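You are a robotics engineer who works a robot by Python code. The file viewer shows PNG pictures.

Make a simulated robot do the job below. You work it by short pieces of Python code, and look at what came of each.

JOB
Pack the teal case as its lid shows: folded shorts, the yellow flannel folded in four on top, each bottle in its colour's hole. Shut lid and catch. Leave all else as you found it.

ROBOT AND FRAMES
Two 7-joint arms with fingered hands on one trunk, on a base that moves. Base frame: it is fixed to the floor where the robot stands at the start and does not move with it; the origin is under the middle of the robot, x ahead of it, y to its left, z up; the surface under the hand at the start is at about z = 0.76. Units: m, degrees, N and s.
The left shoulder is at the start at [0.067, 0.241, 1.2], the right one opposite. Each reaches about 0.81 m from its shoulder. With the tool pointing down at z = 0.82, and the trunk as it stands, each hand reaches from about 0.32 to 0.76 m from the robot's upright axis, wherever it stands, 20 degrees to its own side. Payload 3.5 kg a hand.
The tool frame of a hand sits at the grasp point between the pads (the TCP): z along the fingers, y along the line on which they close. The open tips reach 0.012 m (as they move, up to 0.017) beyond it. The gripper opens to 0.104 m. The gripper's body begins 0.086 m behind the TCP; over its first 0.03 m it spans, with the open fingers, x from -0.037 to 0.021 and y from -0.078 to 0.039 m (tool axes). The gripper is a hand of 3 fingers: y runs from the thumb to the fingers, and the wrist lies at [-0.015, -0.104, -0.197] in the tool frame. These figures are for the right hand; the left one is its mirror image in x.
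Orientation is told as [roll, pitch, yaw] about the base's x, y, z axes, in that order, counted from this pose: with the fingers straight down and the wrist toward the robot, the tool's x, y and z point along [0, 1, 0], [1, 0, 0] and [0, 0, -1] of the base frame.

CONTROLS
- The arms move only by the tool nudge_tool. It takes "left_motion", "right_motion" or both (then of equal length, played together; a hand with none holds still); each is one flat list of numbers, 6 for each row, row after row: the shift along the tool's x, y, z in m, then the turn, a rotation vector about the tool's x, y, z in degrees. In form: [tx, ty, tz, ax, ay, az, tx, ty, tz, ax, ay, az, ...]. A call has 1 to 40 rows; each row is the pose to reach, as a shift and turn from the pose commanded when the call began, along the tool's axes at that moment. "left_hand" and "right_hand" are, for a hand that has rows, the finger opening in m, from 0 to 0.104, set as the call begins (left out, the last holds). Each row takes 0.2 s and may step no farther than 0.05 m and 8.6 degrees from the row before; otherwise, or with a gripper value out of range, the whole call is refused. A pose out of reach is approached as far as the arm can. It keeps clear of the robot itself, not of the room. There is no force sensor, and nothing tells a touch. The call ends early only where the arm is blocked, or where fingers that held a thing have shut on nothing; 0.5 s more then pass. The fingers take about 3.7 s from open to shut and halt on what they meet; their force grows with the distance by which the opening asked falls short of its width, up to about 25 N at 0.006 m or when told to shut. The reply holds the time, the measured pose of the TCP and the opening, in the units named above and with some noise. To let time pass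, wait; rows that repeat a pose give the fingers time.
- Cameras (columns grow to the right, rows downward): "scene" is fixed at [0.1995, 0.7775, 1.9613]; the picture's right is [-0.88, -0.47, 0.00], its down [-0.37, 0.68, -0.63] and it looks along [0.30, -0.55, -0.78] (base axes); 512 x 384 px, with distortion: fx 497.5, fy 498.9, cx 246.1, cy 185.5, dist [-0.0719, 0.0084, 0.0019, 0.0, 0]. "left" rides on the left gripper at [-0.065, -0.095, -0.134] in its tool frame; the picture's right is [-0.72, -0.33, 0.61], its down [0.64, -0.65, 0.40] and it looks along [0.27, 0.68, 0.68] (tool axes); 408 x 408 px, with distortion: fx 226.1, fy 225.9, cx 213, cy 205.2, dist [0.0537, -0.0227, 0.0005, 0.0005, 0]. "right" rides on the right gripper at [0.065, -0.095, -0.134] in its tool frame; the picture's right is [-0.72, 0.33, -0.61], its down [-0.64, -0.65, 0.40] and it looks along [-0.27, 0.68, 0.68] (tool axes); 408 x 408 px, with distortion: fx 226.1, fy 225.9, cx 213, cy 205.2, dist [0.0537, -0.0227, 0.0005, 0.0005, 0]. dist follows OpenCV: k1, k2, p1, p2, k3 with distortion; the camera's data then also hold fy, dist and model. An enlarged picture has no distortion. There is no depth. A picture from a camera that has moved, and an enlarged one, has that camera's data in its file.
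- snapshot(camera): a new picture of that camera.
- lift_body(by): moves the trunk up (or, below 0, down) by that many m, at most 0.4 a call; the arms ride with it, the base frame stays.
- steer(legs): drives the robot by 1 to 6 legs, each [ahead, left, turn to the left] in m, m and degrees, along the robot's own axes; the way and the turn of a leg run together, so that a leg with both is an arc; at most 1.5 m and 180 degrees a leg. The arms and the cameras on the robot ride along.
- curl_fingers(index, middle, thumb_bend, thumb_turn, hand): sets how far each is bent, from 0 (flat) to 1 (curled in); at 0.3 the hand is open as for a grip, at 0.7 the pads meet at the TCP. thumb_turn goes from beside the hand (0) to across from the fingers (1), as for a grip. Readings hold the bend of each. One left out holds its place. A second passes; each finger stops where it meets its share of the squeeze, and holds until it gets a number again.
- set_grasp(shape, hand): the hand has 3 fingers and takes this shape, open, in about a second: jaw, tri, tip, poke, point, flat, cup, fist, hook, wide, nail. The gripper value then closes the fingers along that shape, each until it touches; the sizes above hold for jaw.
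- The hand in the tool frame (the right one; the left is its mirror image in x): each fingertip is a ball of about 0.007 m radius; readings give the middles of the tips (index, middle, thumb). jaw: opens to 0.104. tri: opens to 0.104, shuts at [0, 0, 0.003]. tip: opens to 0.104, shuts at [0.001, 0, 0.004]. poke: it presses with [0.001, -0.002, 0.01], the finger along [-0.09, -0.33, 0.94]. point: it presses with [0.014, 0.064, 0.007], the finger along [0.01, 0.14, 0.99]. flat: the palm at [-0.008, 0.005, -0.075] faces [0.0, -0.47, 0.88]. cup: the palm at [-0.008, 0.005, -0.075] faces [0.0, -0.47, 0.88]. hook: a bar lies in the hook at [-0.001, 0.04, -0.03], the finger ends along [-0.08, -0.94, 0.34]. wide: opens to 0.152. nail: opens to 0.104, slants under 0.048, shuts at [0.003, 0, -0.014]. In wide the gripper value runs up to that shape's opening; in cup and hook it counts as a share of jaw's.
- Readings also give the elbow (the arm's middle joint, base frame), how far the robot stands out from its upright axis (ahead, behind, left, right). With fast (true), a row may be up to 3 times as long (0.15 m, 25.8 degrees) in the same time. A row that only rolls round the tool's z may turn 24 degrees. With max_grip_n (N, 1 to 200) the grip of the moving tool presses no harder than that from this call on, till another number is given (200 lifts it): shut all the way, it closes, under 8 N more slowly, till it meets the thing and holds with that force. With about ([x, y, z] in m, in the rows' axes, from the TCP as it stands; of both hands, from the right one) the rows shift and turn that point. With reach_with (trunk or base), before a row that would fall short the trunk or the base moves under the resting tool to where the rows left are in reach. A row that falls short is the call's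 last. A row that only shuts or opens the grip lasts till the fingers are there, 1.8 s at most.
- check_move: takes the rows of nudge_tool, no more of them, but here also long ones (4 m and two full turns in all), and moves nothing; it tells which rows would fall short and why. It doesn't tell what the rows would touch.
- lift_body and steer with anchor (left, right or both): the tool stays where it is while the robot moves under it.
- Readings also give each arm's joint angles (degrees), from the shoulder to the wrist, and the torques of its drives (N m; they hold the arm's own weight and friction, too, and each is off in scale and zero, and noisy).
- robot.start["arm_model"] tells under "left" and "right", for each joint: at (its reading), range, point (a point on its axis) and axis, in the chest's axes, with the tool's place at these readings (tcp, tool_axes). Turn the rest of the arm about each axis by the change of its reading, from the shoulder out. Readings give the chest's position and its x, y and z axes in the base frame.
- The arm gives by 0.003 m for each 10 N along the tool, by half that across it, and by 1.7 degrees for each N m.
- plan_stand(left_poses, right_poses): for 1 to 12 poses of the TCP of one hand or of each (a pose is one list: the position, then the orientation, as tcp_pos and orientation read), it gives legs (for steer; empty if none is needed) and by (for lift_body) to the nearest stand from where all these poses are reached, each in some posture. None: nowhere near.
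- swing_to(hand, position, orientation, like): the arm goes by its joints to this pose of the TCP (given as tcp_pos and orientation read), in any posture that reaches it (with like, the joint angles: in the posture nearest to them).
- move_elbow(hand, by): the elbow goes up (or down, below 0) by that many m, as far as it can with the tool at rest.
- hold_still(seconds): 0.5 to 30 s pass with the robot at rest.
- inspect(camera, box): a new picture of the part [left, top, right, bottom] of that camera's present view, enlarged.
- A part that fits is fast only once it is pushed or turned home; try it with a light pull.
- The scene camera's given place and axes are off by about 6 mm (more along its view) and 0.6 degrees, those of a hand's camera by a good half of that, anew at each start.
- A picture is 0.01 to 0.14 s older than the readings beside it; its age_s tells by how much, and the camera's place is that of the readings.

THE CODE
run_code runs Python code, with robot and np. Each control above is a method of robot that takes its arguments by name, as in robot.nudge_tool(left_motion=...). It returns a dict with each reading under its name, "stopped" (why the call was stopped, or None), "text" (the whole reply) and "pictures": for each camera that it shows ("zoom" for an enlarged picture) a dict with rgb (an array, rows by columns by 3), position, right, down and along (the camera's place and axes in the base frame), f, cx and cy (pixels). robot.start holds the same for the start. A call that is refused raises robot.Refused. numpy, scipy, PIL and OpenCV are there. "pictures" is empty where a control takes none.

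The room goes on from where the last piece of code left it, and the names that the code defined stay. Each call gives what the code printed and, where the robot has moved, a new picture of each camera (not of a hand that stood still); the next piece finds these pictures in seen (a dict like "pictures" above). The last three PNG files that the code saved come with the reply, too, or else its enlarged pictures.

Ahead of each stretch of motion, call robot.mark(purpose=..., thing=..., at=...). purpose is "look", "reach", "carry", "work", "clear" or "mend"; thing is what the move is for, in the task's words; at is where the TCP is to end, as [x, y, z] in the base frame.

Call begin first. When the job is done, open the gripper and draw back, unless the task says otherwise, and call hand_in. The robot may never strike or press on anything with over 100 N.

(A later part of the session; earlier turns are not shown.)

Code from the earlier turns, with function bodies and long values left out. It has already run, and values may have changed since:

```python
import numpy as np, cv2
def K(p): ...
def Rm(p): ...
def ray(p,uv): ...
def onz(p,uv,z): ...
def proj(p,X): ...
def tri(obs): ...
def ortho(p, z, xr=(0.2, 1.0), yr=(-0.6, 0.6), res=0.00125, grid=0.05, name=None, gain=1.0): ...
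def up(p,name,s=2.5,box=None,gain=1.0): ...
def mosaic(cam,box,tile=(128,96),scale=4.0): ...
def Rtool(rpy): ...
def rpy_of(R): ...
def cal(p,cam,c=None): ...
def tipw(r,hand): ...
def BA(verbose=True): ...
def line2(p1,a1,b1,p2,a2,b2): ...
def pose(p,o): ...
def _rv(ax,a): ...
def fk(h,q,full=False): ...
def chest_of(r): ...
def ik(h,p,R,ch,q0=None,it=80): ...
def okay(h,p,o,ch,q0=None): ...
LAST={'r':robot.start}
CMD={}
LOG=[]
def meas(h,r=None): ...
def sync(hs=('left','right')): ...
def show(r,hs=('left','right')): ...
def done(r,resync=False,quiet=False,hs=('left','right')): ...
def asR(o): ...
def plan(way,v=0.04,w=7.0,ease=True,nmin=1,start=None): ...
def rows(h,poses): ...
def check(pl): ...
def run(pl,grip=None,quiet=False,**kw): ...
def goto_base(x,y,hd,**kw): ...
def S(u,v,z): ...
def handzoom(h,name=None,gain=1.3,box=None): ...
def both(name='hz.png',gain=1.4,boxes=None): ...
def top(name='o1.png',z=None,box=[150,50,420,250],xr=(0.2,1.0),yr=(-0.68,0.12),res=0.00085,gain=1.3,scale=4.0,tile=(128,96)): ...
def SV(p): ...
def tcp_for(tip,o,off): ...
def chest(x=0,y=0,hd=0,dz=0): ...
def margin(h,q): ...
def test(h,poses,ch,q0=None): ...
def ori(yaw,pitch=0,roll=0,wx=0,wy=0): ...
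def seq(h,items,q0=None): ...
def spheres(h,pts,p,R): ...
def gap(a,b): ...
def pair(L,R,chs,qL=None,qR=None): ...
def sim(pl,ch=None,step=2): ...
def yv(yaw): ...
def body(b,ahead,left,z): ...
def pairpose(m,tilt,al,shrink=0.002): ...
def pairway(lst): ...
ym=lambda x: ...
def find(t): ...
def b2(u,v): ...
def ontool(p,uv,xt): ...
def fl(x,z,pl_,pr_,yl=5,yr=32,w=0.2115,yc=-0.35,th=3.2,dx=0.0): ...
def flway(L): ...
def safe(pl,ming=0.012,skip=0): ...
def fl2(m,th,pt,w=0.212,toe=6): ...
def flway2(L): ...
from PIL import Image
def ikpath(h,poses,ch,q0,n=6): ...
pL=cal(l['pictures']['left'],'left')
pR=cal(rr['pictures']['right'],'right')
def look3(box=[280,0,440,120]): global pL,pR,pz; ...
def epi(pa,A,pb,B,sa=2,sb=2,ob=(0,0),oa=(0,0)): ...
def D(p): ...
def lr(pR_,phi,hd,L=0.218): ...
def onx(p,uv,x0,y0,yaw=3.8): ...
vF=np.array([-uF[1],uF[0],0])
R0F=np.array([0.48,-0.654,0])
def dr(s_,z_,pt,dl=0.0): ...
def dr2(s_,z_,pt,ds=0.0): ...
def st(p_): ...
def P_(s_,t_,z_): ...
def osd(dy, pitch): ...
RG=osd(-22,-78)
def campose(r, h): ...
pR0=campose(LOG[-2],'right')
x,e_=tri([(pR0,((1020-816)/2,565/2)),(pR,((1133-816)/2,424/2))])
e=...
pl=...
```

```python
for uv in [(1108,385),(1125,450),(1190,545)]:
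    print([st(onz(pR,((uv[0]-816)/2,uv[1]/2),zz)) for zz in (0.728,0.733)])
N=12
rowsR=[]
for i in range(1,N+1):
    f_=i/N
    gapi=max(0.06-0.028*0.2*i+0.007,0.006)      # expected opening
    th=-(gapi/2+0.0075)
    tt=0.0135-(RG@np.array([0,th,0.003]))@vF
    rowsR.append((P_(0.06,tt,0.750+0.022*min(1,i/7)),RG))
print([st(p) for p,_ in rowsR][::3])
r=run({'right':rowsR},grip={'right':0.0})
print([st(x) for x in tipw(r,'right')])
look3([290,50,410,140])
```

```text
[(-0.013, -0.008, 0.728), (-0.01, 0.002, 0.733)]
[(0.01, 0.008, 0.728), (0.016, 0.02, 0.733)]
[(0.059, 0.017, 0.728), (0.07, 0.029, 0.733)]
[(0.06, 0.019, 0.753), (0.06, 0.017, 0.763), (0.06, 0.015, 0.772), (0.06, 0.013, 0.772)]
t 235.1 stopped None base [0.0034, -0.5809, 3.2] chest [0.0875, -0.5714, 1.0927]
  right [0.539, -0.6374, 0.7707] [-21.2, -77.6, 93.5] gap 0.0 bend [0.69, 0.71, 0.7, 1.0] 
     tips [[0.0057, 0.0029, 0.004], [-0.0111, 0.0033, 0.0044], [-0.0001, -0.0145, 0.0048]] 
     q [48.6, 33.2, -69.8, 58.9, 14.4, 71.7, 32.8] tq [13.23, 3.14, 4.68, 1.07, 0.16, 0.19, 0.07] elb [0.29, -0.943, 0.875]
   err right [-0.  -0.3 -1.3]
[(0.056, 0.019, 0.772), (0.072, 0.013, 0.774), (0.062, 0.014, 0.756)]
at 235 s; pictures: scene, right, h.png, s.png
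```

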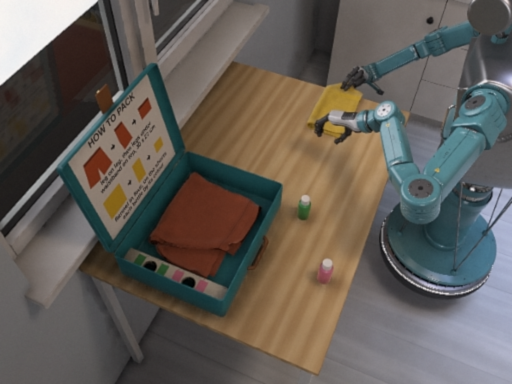

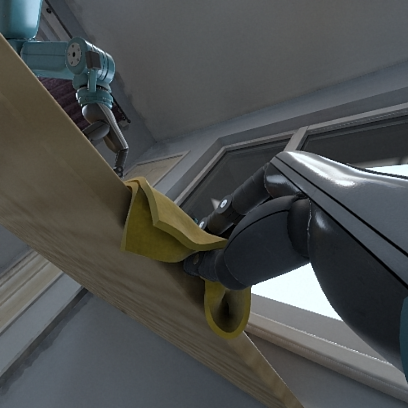

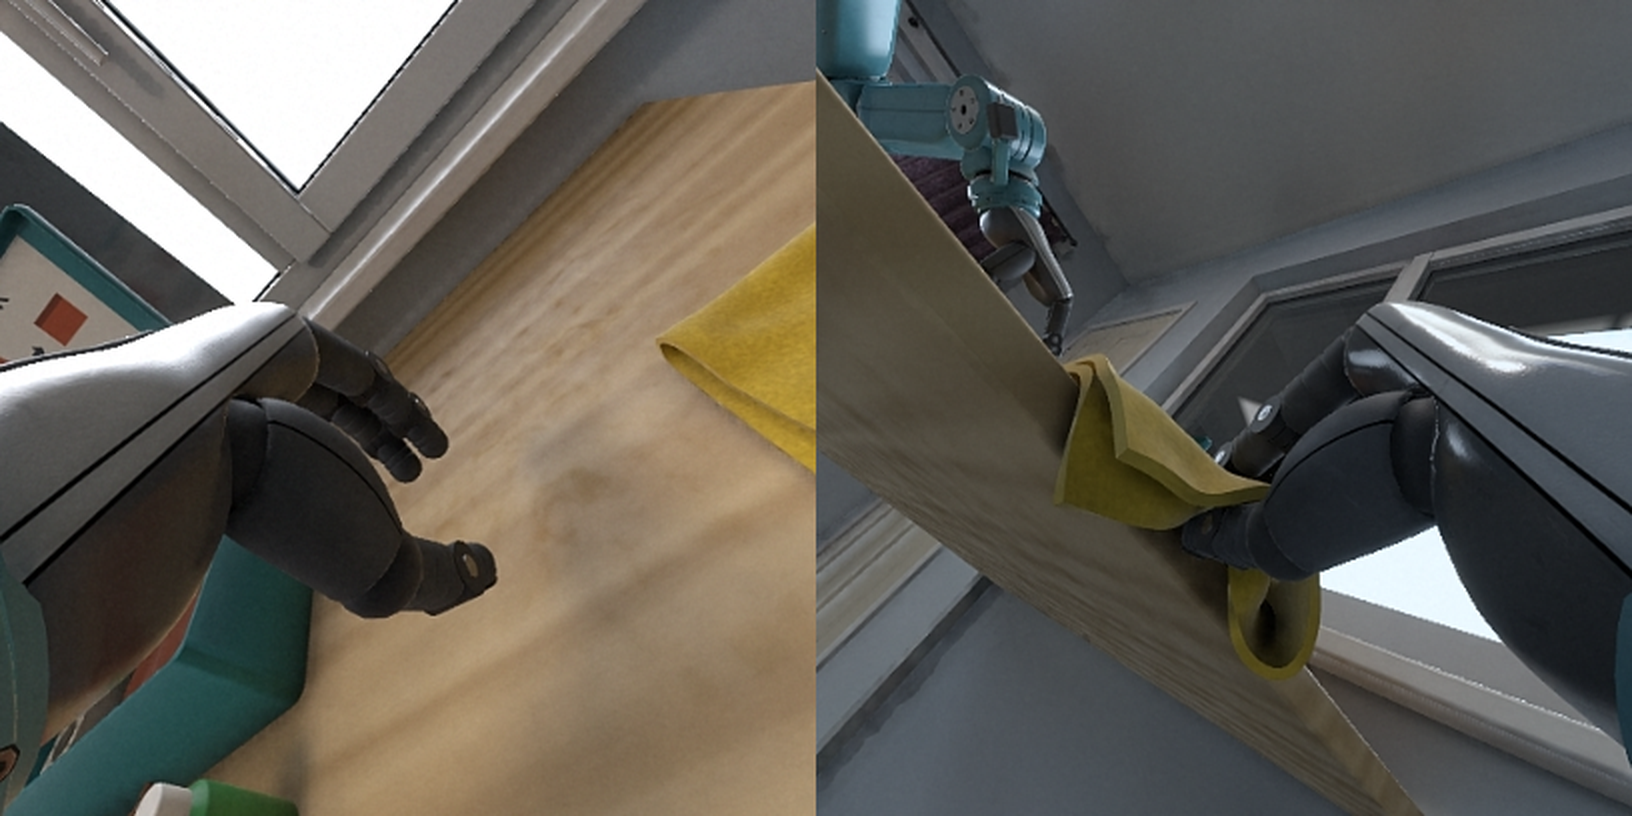

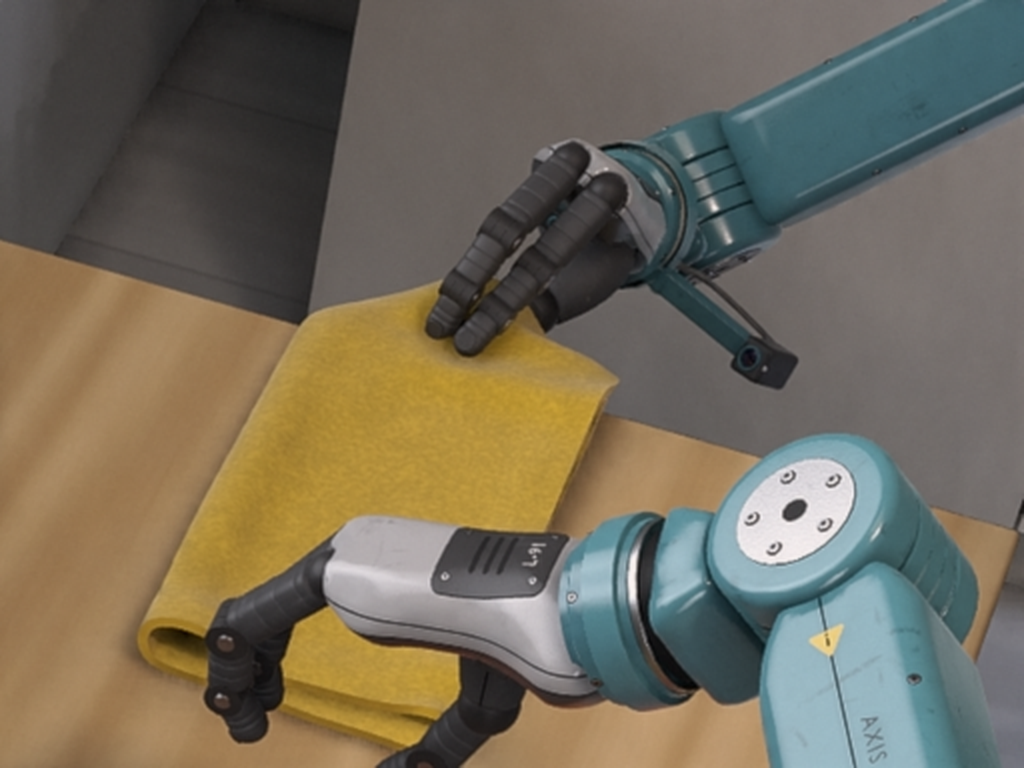

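```python
a=robot.inspect(camera='right',box=[150,205,260,315])
ia=np.clip((a['pictures']['zoom']['rgb']/255.)**0.6*300,0,255).astype(np.uint8)
Image.fromarray(ia).resize((1000,1000),Image.LANCZOS).save('hz.png'); zR=cal(a['pictures']['zoom'],'right')
print(proj(zR,tipw(LAST['r'],'right'))*1000/408)
```

```text
[[420.6661 355.1518]
 [561.5439 466.4698]
 [387.854  567.1657]]
at 235 s; pictures: hz.png
```

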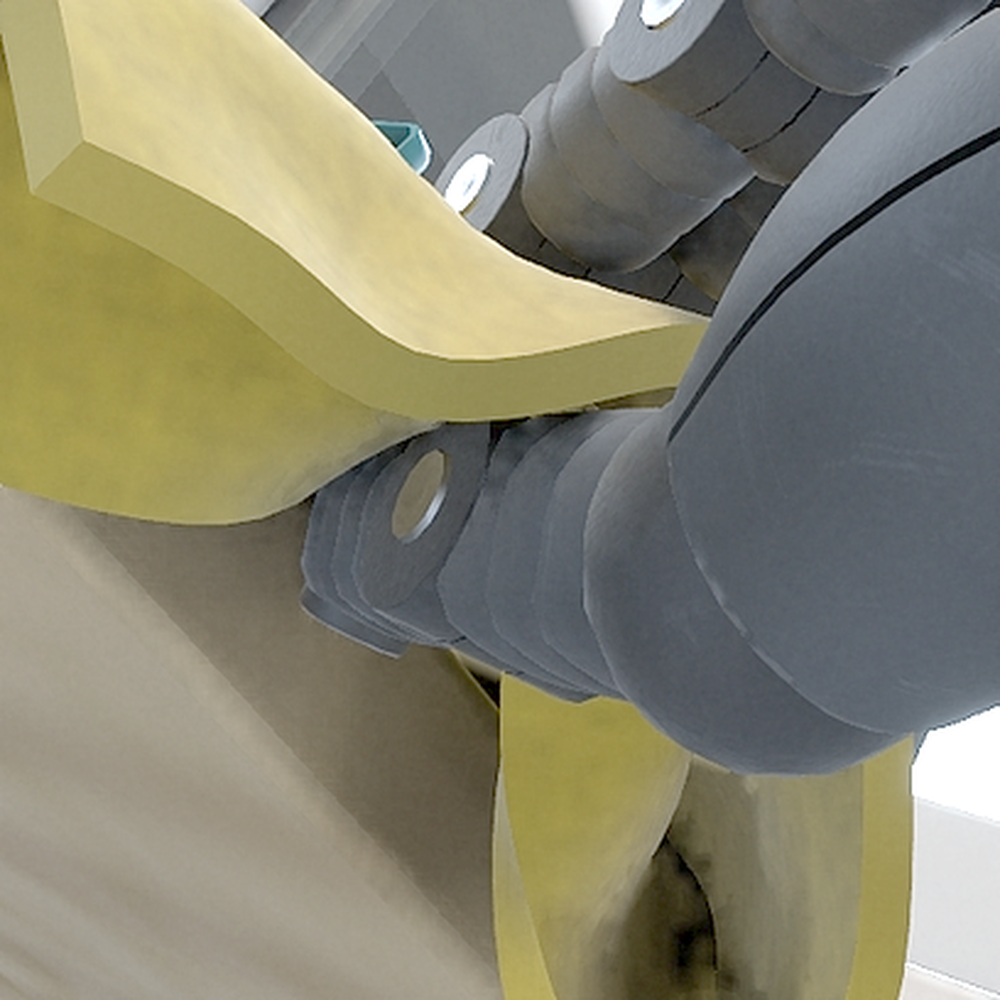

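```python
robot.mark(purpose='mend',thing='yellow flannel',at=P_(0.06,0.013,0.772).round(3).tolist())
seqp=[(0.012,0.771),(0.011,0.769),(0.009,0.766),(0.007,0.763),(0.005,0.760),(0.003,0.757),(0.001,0.754),(0.0,0.751),(0.0,0.749),(0.001,0.748),(0.005,0.748)]
r=run({'right':[(P_(0.06,t_,z_),RG) for t_,z_ in seqp]},grip={'right':0.068})
print([st(x) for x in tipw(r,'right')])
look3([290,50,410,140])
```

```text
t 238.0 stopped None base [0.0034, -0.5809, 3.2] chest [0.0876, -0.5713, 1.0926]
  right [0.5392, -0.6451, 0.7468] [-21.2, -77.5, 93.5] gap 0.0673 bend [0.44, 0.44, 0.44, 0.99] 
     tips [[0.0061, 0.0406, 0.0036], [-0.0103, 0.041, 0.0037], [-0.0001, -0.0416, 0.0023]] 
     q [48.4, 29.4, -70.1, 49.3, 13.4, 77.9, 33.1] tq [13.66, 3.14, 4.98, 1.54, 0.44, 0.49, 0.08] elb [0.293, -0.925, 0.867]
   err right [-0.3 -0.1 -1.2]
[(0.055, 0.019, 0.785), (0.071, 0.014, 0.787), (0.061, -0.002, 0.706)]
at 238 s; pictures: scene, right, h.png, s.png
```

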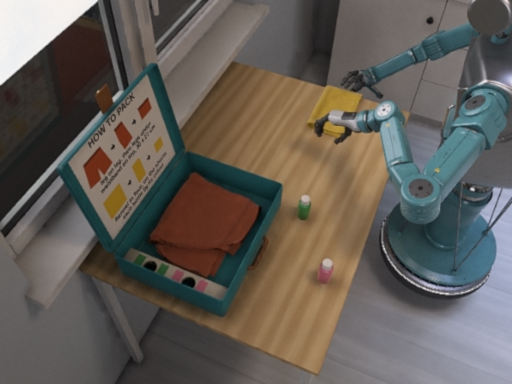

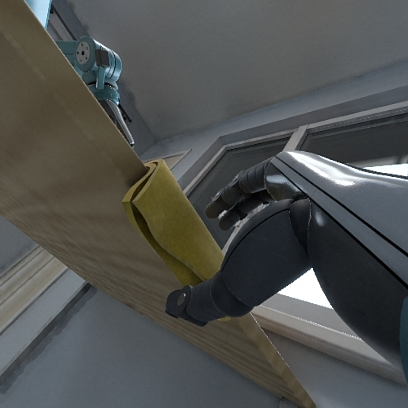

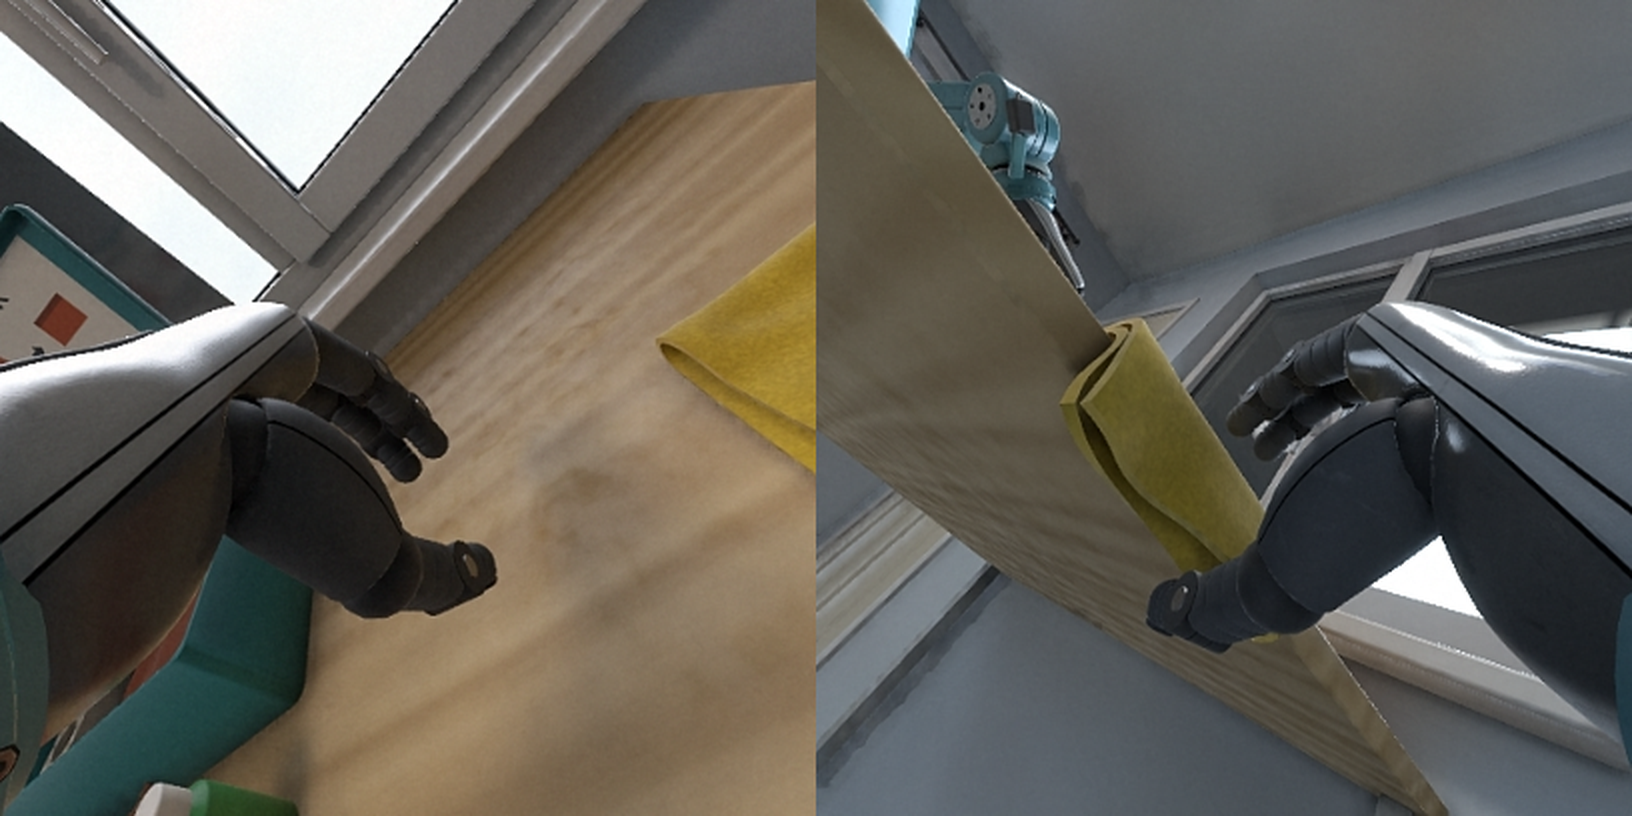

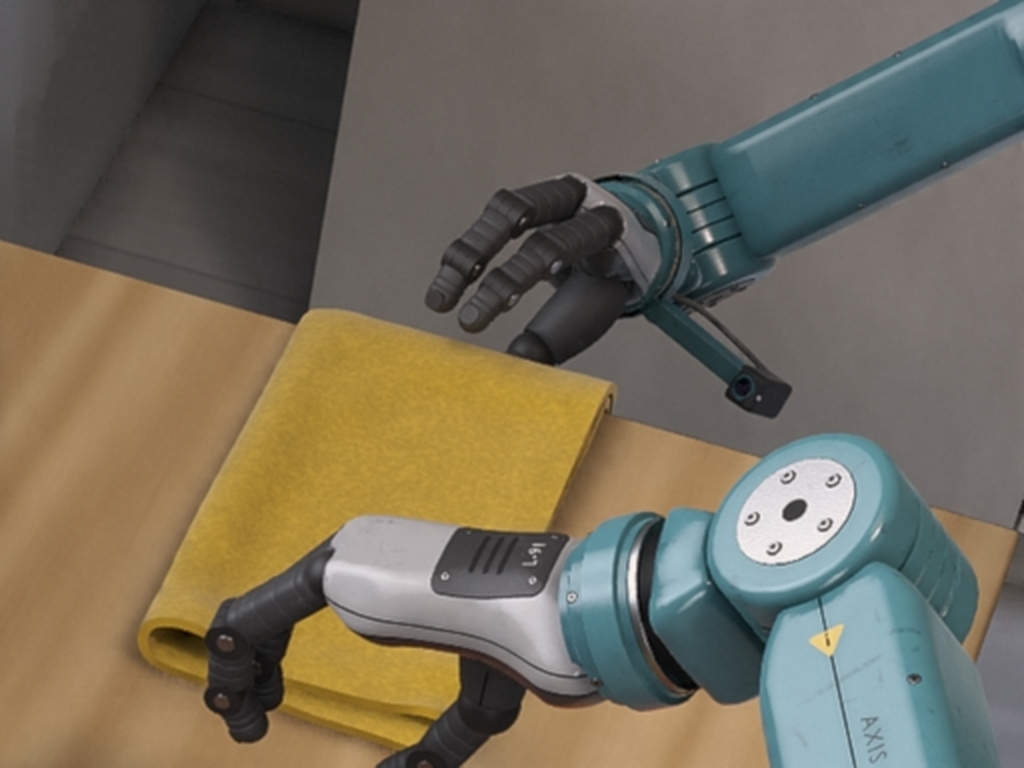

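```python
for uv in [(1062,403),(1082,450),(1120,495),(1178,568)]:
    print([st(onz(pR,((uv[0]-816)/2,uv[1]/2),zz)) for zz in (0.718,0.722,0.726,0.730)])
for uv in [(1083,403),(1125,478),(1180,520),(1220,560)]:
    print('top',[st(onz(pR,((uv[0]-816)/2,uv[1]/2),zz)) for zz in (0.722,0.726,0.730,0.734)])
print(pR['position'], st(np.array(pR['position'])))
```

```text
[(-0.015, -0.011, 0.718), (-0.011, -0.001, 0.722), (-0.008, 0.01, 0.726), (-0.005, 0.02, 0.73)]
[(0.002, 0.0, 0.718), (0.007, 0.012, 0.722), (0.012, 0.024, 0.726), (0.017, 0.035, 0.73)]
[(0.021, 0.002, 0.718), (0.028, 0.014, 0.722), (0.035, 0.025, 0.726), (0.042, 0.037, 0.73)]
[(0.062, 0.007, 0.718), (0.073, 0.019, 0.722), (0.084, 0.032, 0.726), (0.095, 0.044, 0.73)]
top [(-0.011, -0.011, 0.722), (-0.008, -0.001, 0.726), (-0.005, 0.008, 0.73), (-0.001, 0.017, 0.734)]
top [(0.018, 0.001, 0.722), (0.024, 0.011, 0.726), (0.03, 0.022, 0.73), (0.036, 0.032, 0.734)]
top [(0.035, -0.011, 0.722), (0.043, -0.001, 0.726), (0.051, 0.008, 0.73), (0.058, 0.017, 0.734)]
top [(0.054, -0.015, 0.722), (0.064, -0.006, 0.726), (0.073, 0.003, 0.73), (0.082, 0.012, 0.734)]
[ 0.4391 -0.7721  0.6779] (-0.049, -0.115, 0.678)
at 238 s; pictures: none, as the robot has not moved
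```

```python
pl=plan({'right':[(P_(0.06,0.054,0.7495),RG)]},v=0.014,w=7)
r=run(pl,quiet=True); print([st(x) for x in tipw(r,'right')])
ths=[10,18,28,38,48,58,67,75,82,88,92,95,97,97]
rowsR=[]
for i,thd in enumerate(ths,1):
    gapi=max(0.067-0.028*0.2*i+0.003,0.004)
    off=RG@np.array([0,-(gapi/2+0.008),0.003])
    tt=0.023-0.041*np.sin(np.radians(thd))+0.030; zz=0.762-0.041*np.cos(np.radians(thd))-0.010+0.001
    rowsR.append((P_(0.06,tt-off@vF,zz-off[2]),RG))
print([st(p) for p,_ in rowsR])
r=run({'right':rowsR},grip={'right':0.0})
print([st(x) for x in tipw(r,'right')])
look3([290,50,410,140])
a=robot.inspect(camera='right',box=[110,170,270,330])
Image.fromarray(np.clip((a['pictures']['zoom']['rgb']/255.)**0.6*300,0,255).astype(np.uint8)).resize((900,900),Image.LANCZOS).save('hz.png')
```

```text
err right [-0.5  0.2 -1.8]
[(0.055, 0.069, 0.786), (0.071, 0.063, 0.788), (0.06, 0.047, 0.707)]
[(0.06, 0.052, 0.753), (0.06, 0.045, 0.751), (0.06, 0.038, 0.751), (0.06, 0.032, 0.752), (0.06, 0.026, 0.755), (0.06, 0.021, 0.757), (0.06, 0.017, 0.76), (0.06, 0.015, 0.763), (0.06, 0.013, 0.765), (0.06, 0.012, 0.767), (0.06, 0.012, 0.767), (0.06, 0.012, 0.767), (0.06, 0.012, 0.768), (0.06, 0.012, 0.768)]
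t 243.5 stopped None base [0.0034, -0.5809, 3.2] chest [0.0872, -0.5713, 1.0924]
  right [0.5386, -0.6386, 0.7688] [-21.8, -78.0, 94.1] gap 0.0 bend [0.67, 0.71, 0.7, 1.0] 
     tips [[0.0085, 0.0039, 0.0047], [-0.0099, 0.0026, 0.0051], [0.0007, -0.0109, 0.0046]] 
     q [48.9, 32.8, -70.7, 57.7, 15.4, 72.9, 32.3] tq [11.26, 3.49, 4.35, -0.1, -0.07, -0.39, -0.06] elb [0.291, -0.941, 0.874]
   err right [-0.5 -0.2  0.4]
[(0.053, 0.02, 0.771), (0.071, 0.013, 0.771), (0.061, 0.014, 0.757)]
at 244 s; pictures: scene, right, h.png, s.png, hz.png
```

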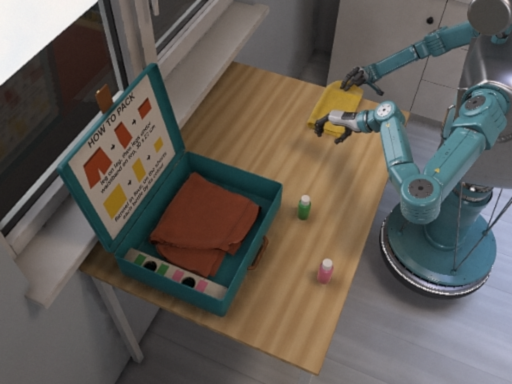

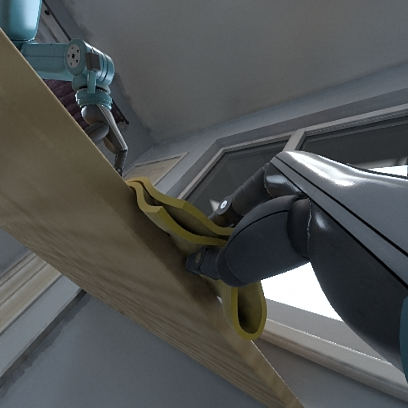

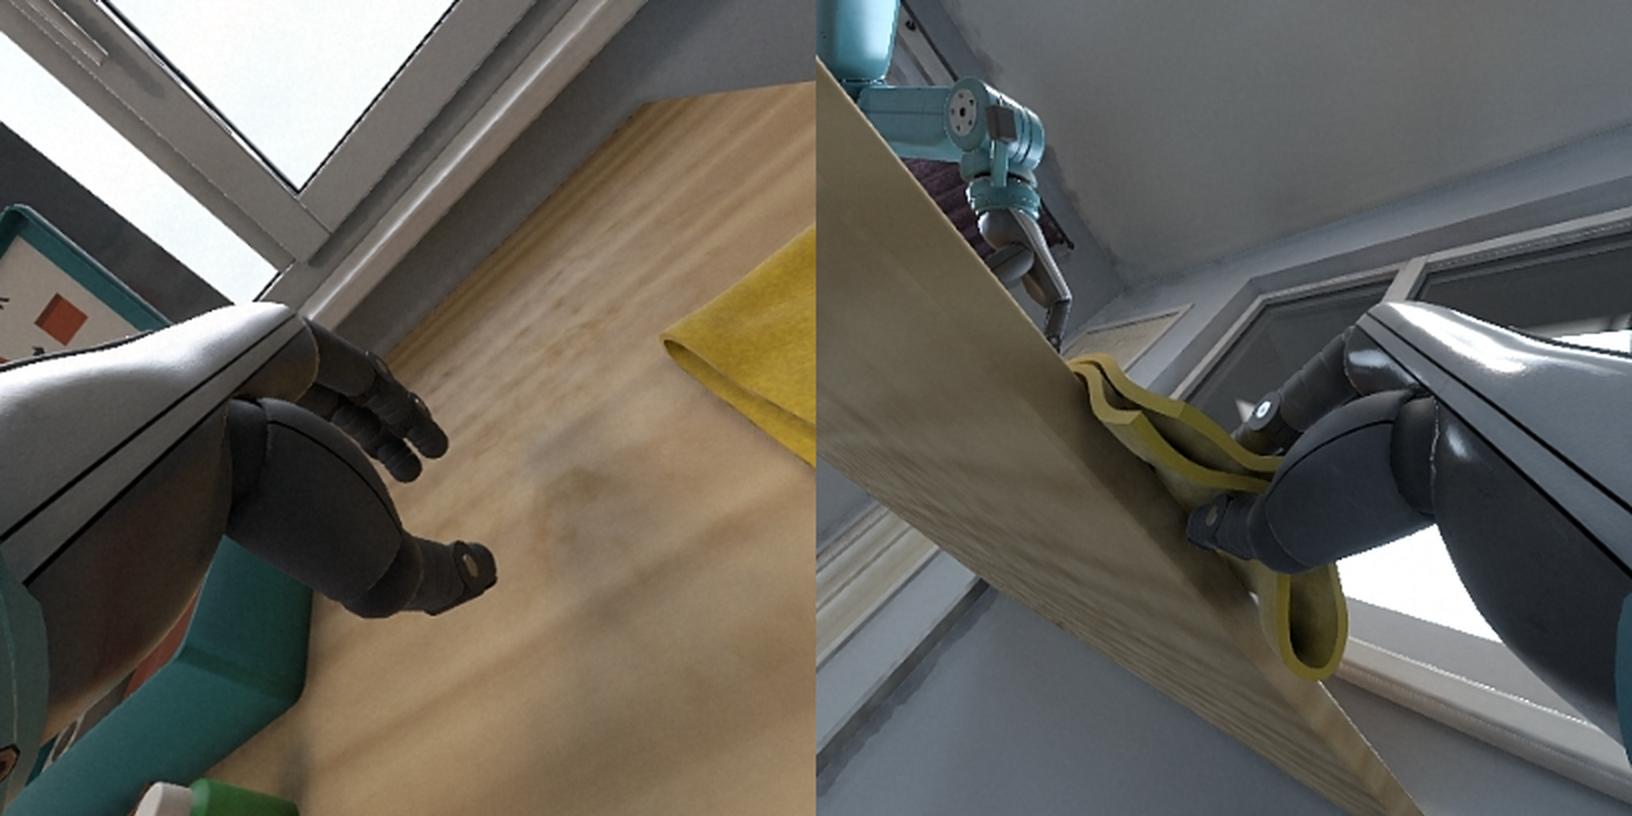

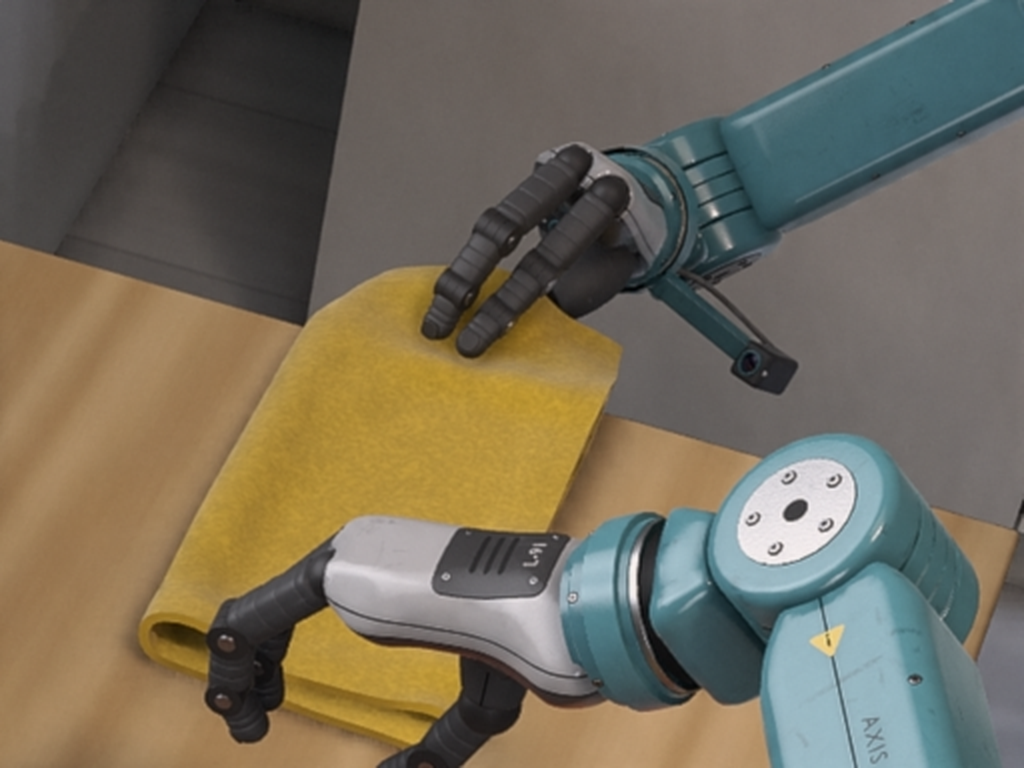

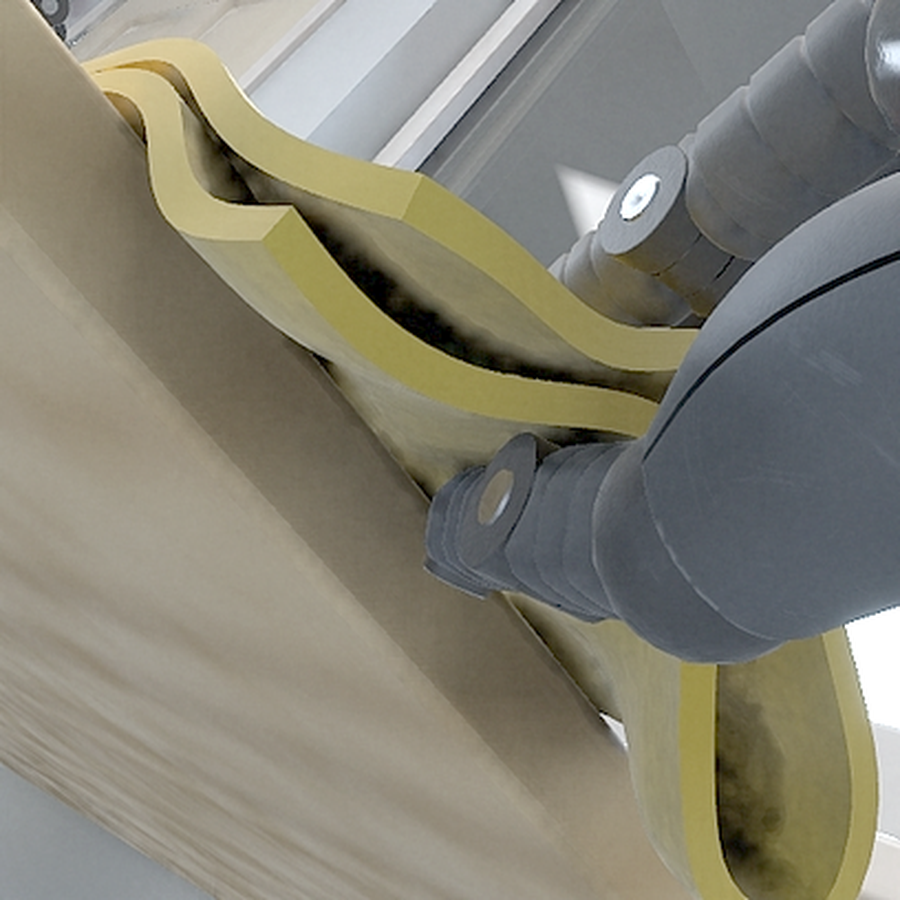

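```python
b=LAST['r']['robot x, y, heading']; pLc,RL=CMD['left']
Rw=[(P_(0.06,0.018,0.80),osd(-22,-70)),(P_(0.06,0.07,0.865),osd(-22,-48)),(P_(0.06,0.135,0.93),osd(-22,-28)),(P_(0.06,0.20,1.0),osd(-22,-14))]
Lw=[(pLc+[0.0,0.02,0.01],RL),(pLc+[-0.005,0.06,0.03],ori(3,-20)),(pLc+[-0.01,0.10,0.05],ori(3,-22)),(pLc+[-0.01,0.12,0.06],ori(3,-24))]
pl=plan({'left':Lw,'right':Rw},v=0.025,w=6)
if safe(pl):
    robot.mark(purpose='carry',thing='yellow flannel',at=Rw[-1][0].round(3).tolist())
    r=run(pl)
    look3([270,30,430,150])
```

```text
min gap 0.234 at 14 elbow z min {'left': np.float64(1.036), 'right': np.float64(0.883)}
15 rows: every row is in reach
left fingertips at the last pose, as now bent (base frame): [[0.49, -0.169, 0.938], [0.489, -0.152, 0.938], [0.438, -0.165, 0.917]]
right fingertips at the last pose, as now bent (base frame): [[0.521, -0.443, 0.992], [0.538, -0.445, 0.998], [0.529, -0.459, 0.992]]
t 247.3 stopped None base [0.0034, -0.581, 3.2] chest [0.0878, -0.5714, 1.0923]
  left [0.4627, -0.1644, 0.9308] [0.2, -23.3, 2.9] gap 0.0401 bend [0.55, 0.55, 0.55, 1.0] 
     tips [[-0.005, 0.0273, 0.0044], [0.0107, 0.0273, 0.0037], [-0.0006, -0.0284, 0.003]] 
     q [62.7, 104.9, -58.9, 138.5, 32.2, -37.3, 71.3] tq [5.2, 9.18, 3.49, 0.0, -0.37, 0.1, -0.05] elb [0.046, -0.035, 1.134]
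  right [0.5259, -0.4493, 0.9978] [-22.2, -14.0, 94.1] gap 0.0 bend [0.7, 0.71, 0.7, 1.0] 
     tips [[0.007, 0.0018, 0.004], [-0.0108, 0.0019, 0.0042], [0.0007, -0.0109, 0.0046]] 
     q [147.9, 7.3, -132.3, 99.7, 19.2, 7.4, 85.9] tq [15.98, 3.04, 6.2, -3.07, -0.09, -0.4, 0.06] elb [0.351, -0.815, 1.284]
   err left [ 0.1 -0.4 -1.9]
   err right [-0.7  1.2 -2.2]
at 248 s; pictures: scene, right, left, h.png, s.png
```

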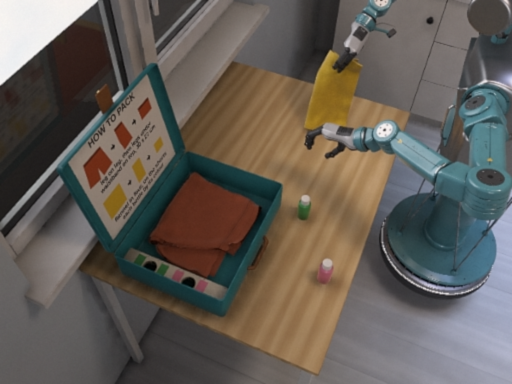

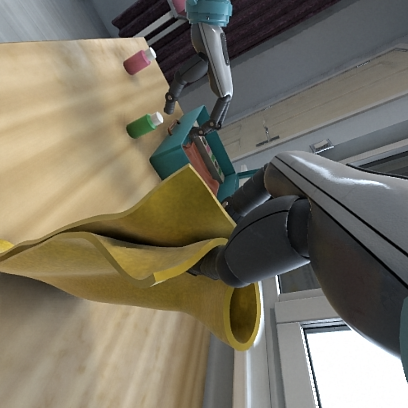

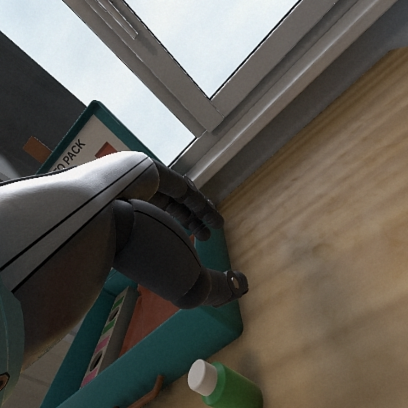

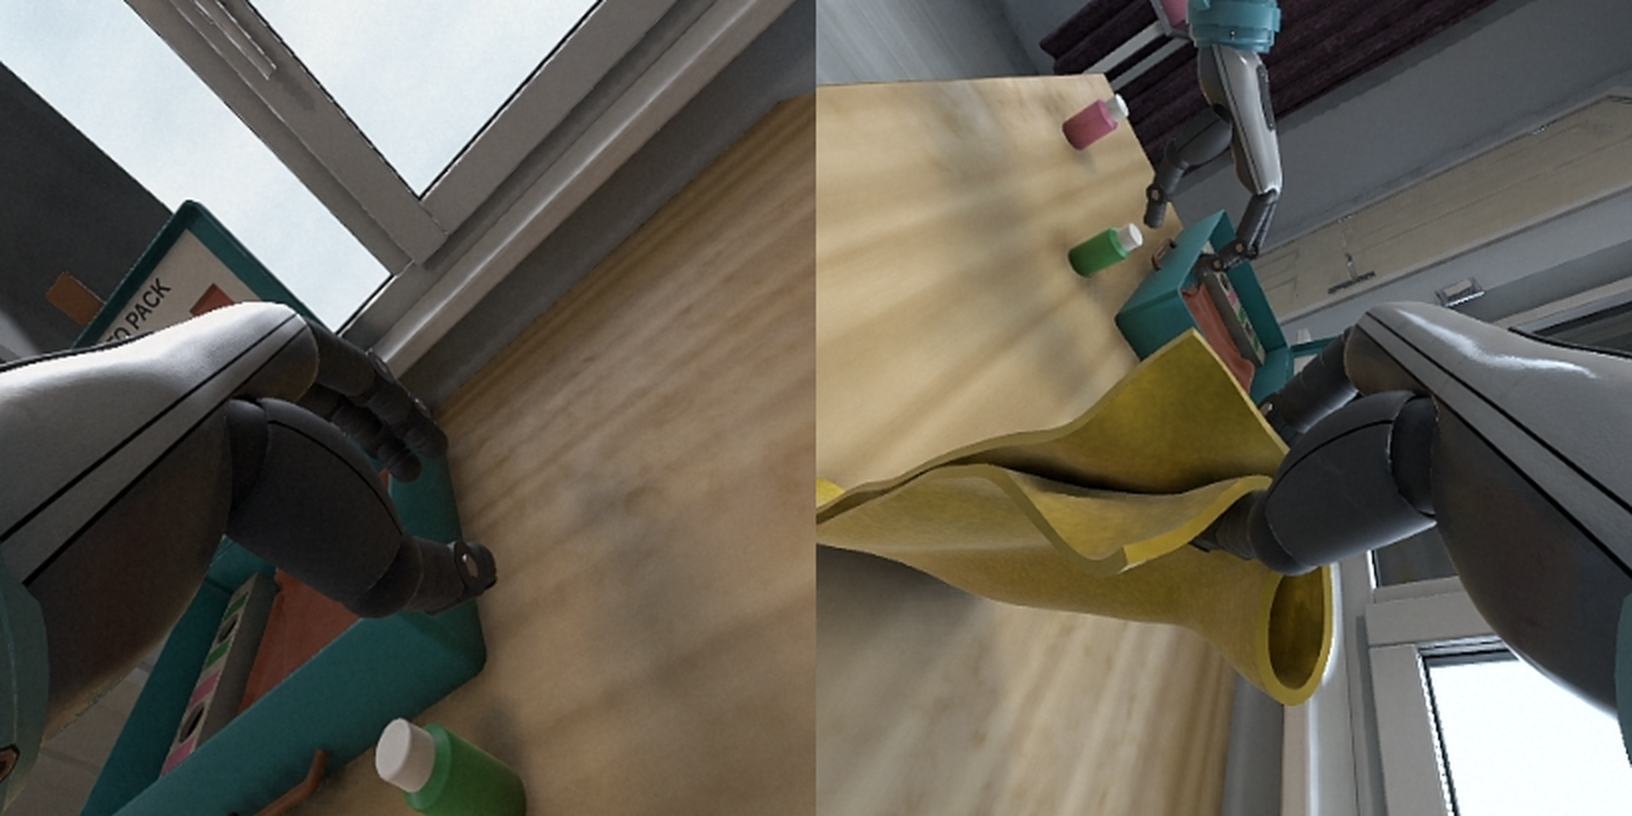

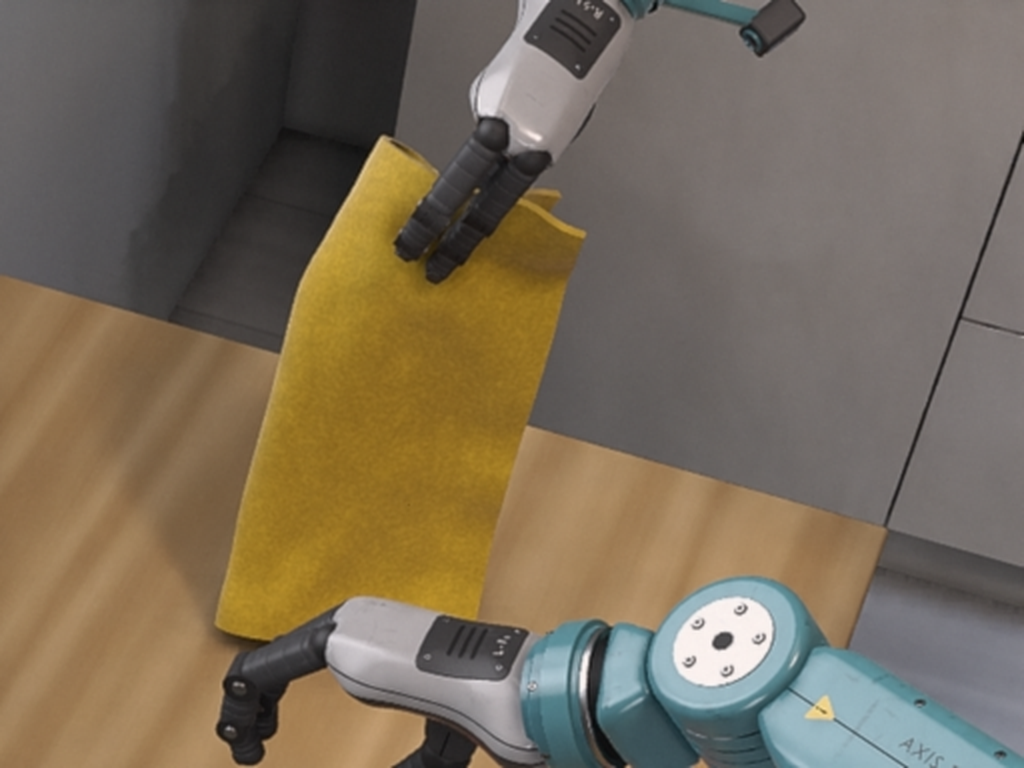

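```python
r=robot.lift_body(by=0.14); done(r,resync=True)
```

```text
t 250.8 stopped None base [0.0035, -0.5809, 3.2] chest [0.0422, -0.5739, 1.2316]
  left [0.4644, -0.1643, 1.0697] [-0.3, -23.4, 3.1] gap 0.0401 bend [0.55, 0.55, 0.55, 1.0] 
     tips [[-0.005, 0.0273, 0.0044], [0.0107, 0.0273, 0.0037], [-0.0006, -0.0284, 0.003]] 
     q [41.9, 95.3, -42.7, 129.8, 36.4, -40.1, 65.1] tq [8.44, 12.35, 3.94, 0.52, -0.31, 0.18, -0.08] elb [0.043, -0.03, 1.249]
  right [0.5264, -0.4489, 1.1366] [-22.1, -14.0, 94.1] gap 0.0 bend [0.7, 0.71, 0.7, 1.0] 
     tips [[0.007, 0.0018, 0.004], [-0.0108, 0.0019, 0.0042], [0.0007, -0.0109, 0.0046]] 
     q [136.9, 3.7, -136.0, 87.6, 24.4, 15.5, 80.3] tq [18.59, 3.07, 5.83, -3.3, 0.15, -0.15, 0.11] elb [0.317, -0.799, 1.411]
at 251 s; pictures: scene, right, left
```

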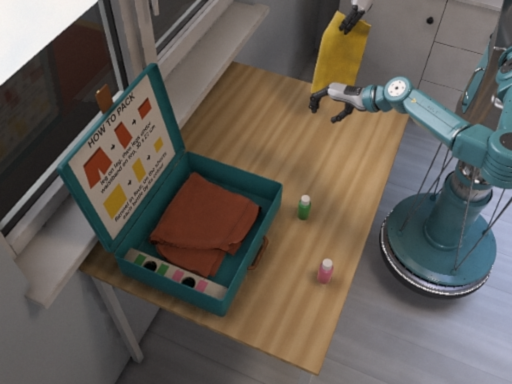

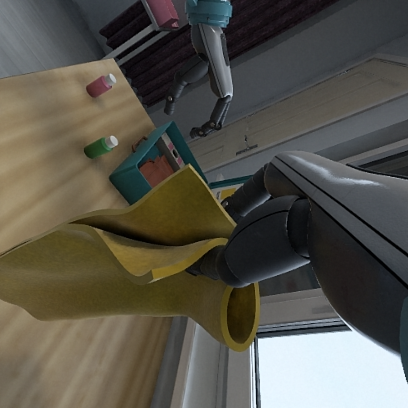

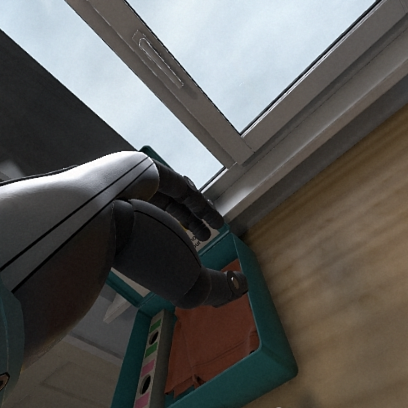

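```python
look3([270,0,430,120])
```

```text
at 252 s; pictures: h.png, s.png
```

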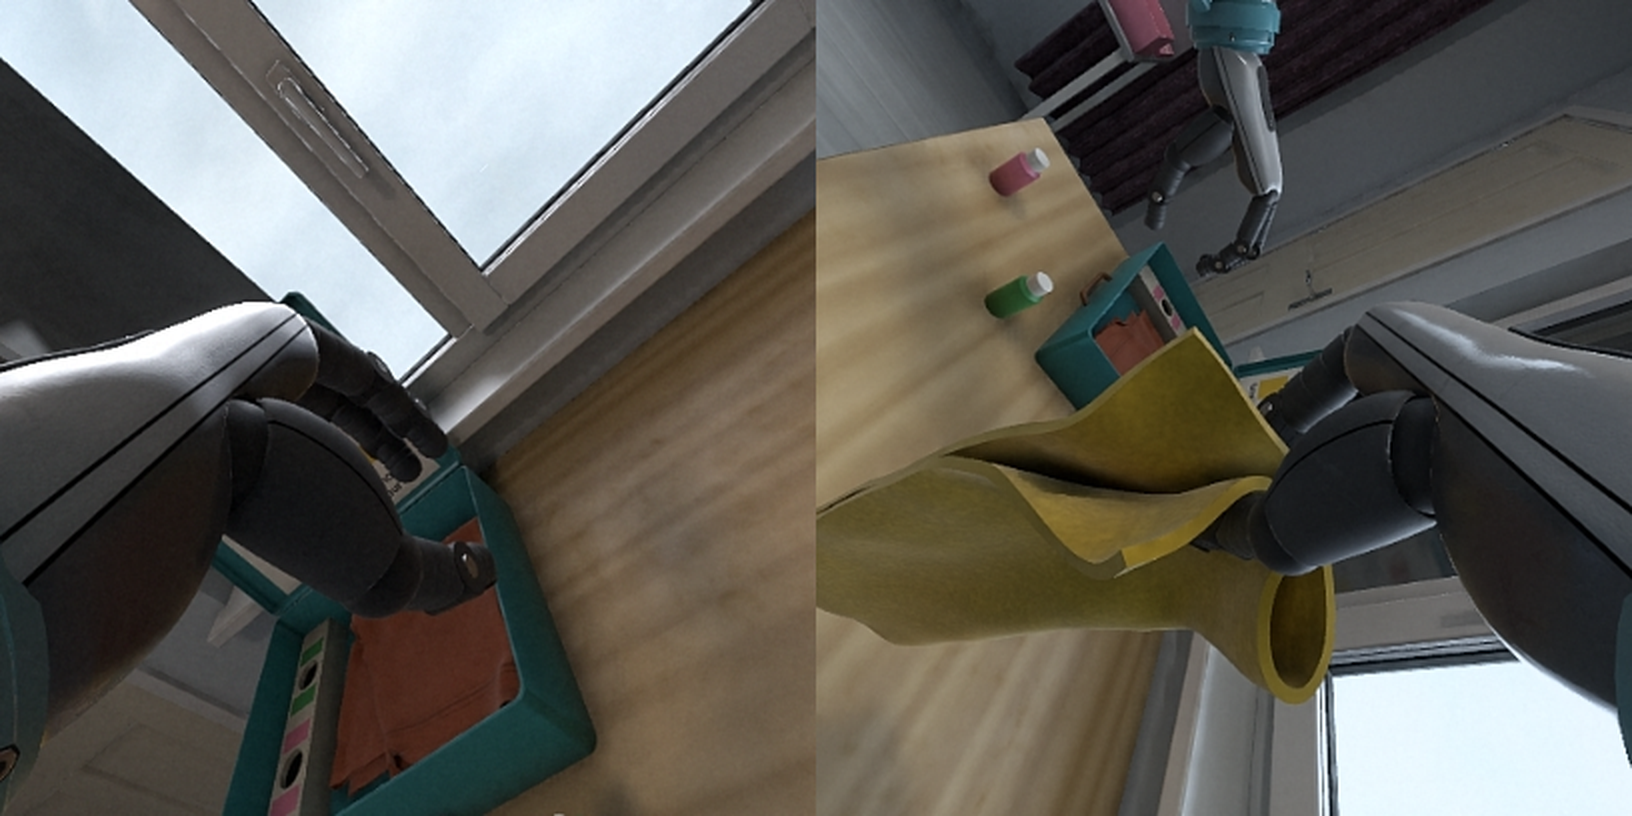

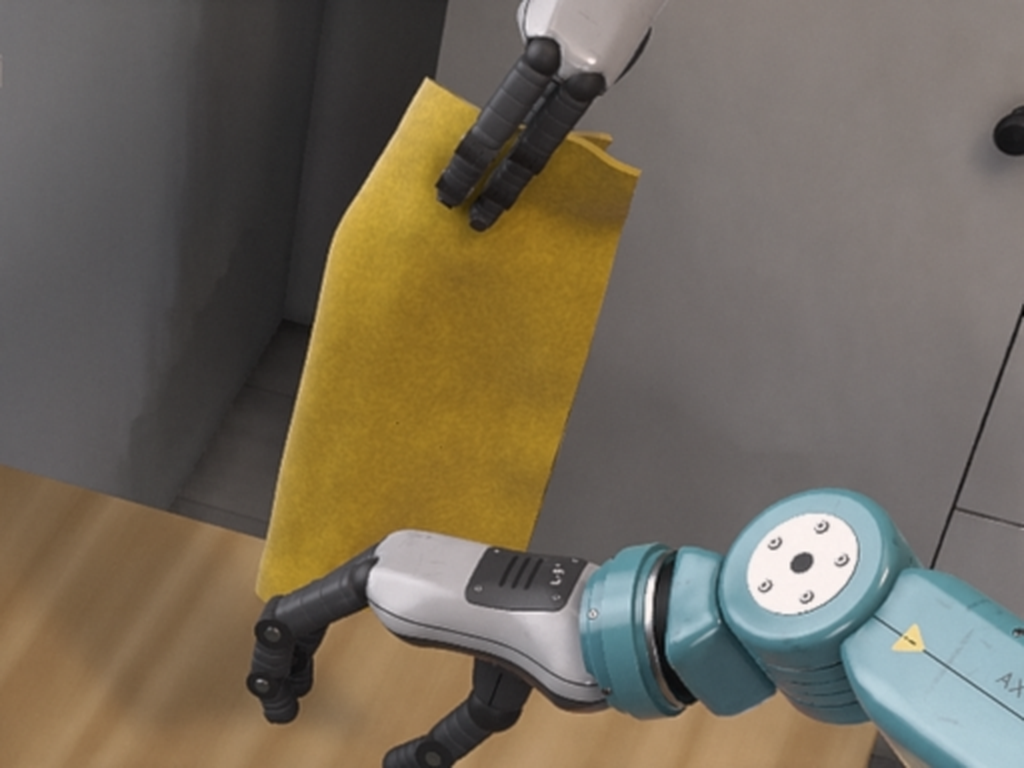

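```python
qR=np.array(LAST['r']['right_joint angles']); qL=np.array(LAST['r']['left_joint angles'])
for yb in [0.08,0.14]:
    ch=chest(0.015,yb,3.5,0.03)
    Pp=[([0.53,yb+0.13,1.137],osd(-22,-14)),([0.672,0.05,1.06],osd(-22,-10)),([0.662,0.21,0.91],osd(-22,0)),([0.67,0.085,0.83],osd(-22,-25))]
    o=ikpath('right',Pp,ch,qR); print(yb,o)
    for yw in [-40,-70,-90]:
        o=ikpath('left',[([0.46,yb+0.41,1.07],ori(3,-23)),([0.33,0.16,0.95],ori(yw,-5)),([0.3145,0.111,0.825],ori(yw,0))],ch,qL); print('  pink',yw,o[1])
R_=osd(-22,-25); 
for nm,v_ in [('cam',[0.065,-0.095,-0.134]),('thumb base',[0,-0.078,-0.086]),('wrist',[-0.015,-0.104,-0.197])]:
    print(nm,np.round(np.array([0.67,0.085,0.83])+R_@v_,3))
```

```text
0.08 [([117, 12, -145, 56, 16, 41, 70], 0.0002, 0.0, [0.37, -0.19, 1.32]), ([89, -18, -144, 17, -3, 38, 88], 0.0119, 1.4, [0.36, -0.03, 1.17]), ([73, 3, -123, 17, 19, 50, 46], 0.0166, 1.9, [0.36, -0.13, 1.1])]
  pink -40 ([39, 31, -82, 127, 11, -72, 47], 0.0049, 0.6, [0.2, 0.47, 1.0])
  pink -70 ([37, 33, -72, 122, 38, -61, 3], 0.0, 0.0, [0.19, 0.48, 1.01])
  pink -90 ([40, 31, -69, 115, 57, -62, -24], 0.0, 0.0, [0.21, 0.47, 1.01])
0.14 [([118, 20, -145, 58, 14, 45, 67], 0.0002, 0.0, [0.37, -0.17, 1.32]), ([95, -9, -145, 31, 3, 36, 81], 0.0002, 0.0, [0.38, -0.02, 1.2]), ([73, 10, -121, 18, 17, 54, 44], 0.0138, 1.8, [0.36, -0.11, 1.1])]
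  pink -40 ([43, 20, -87, 120, 10, -76, 52], 0.0, 0.0, [0.23, 0.47, 1.0])
  pink -70 ([42, 23, -78, 116, 34, -63, 11], 0.0, 0.0, [0.23, 0.49, 1.0])
  pink -90 ([45, 22, -76, 109, 53, -61, -17], 0.0, 0.0, [0.24, 0.48, 1.01])
cam [ 0.568 -0.05   0.88 ]
thumb base [ 0.645 -0.021  0.869]
wrist [ 0.622 -0.092  0.957]
at 252 s; pictures: none, as the robot has not moved
```

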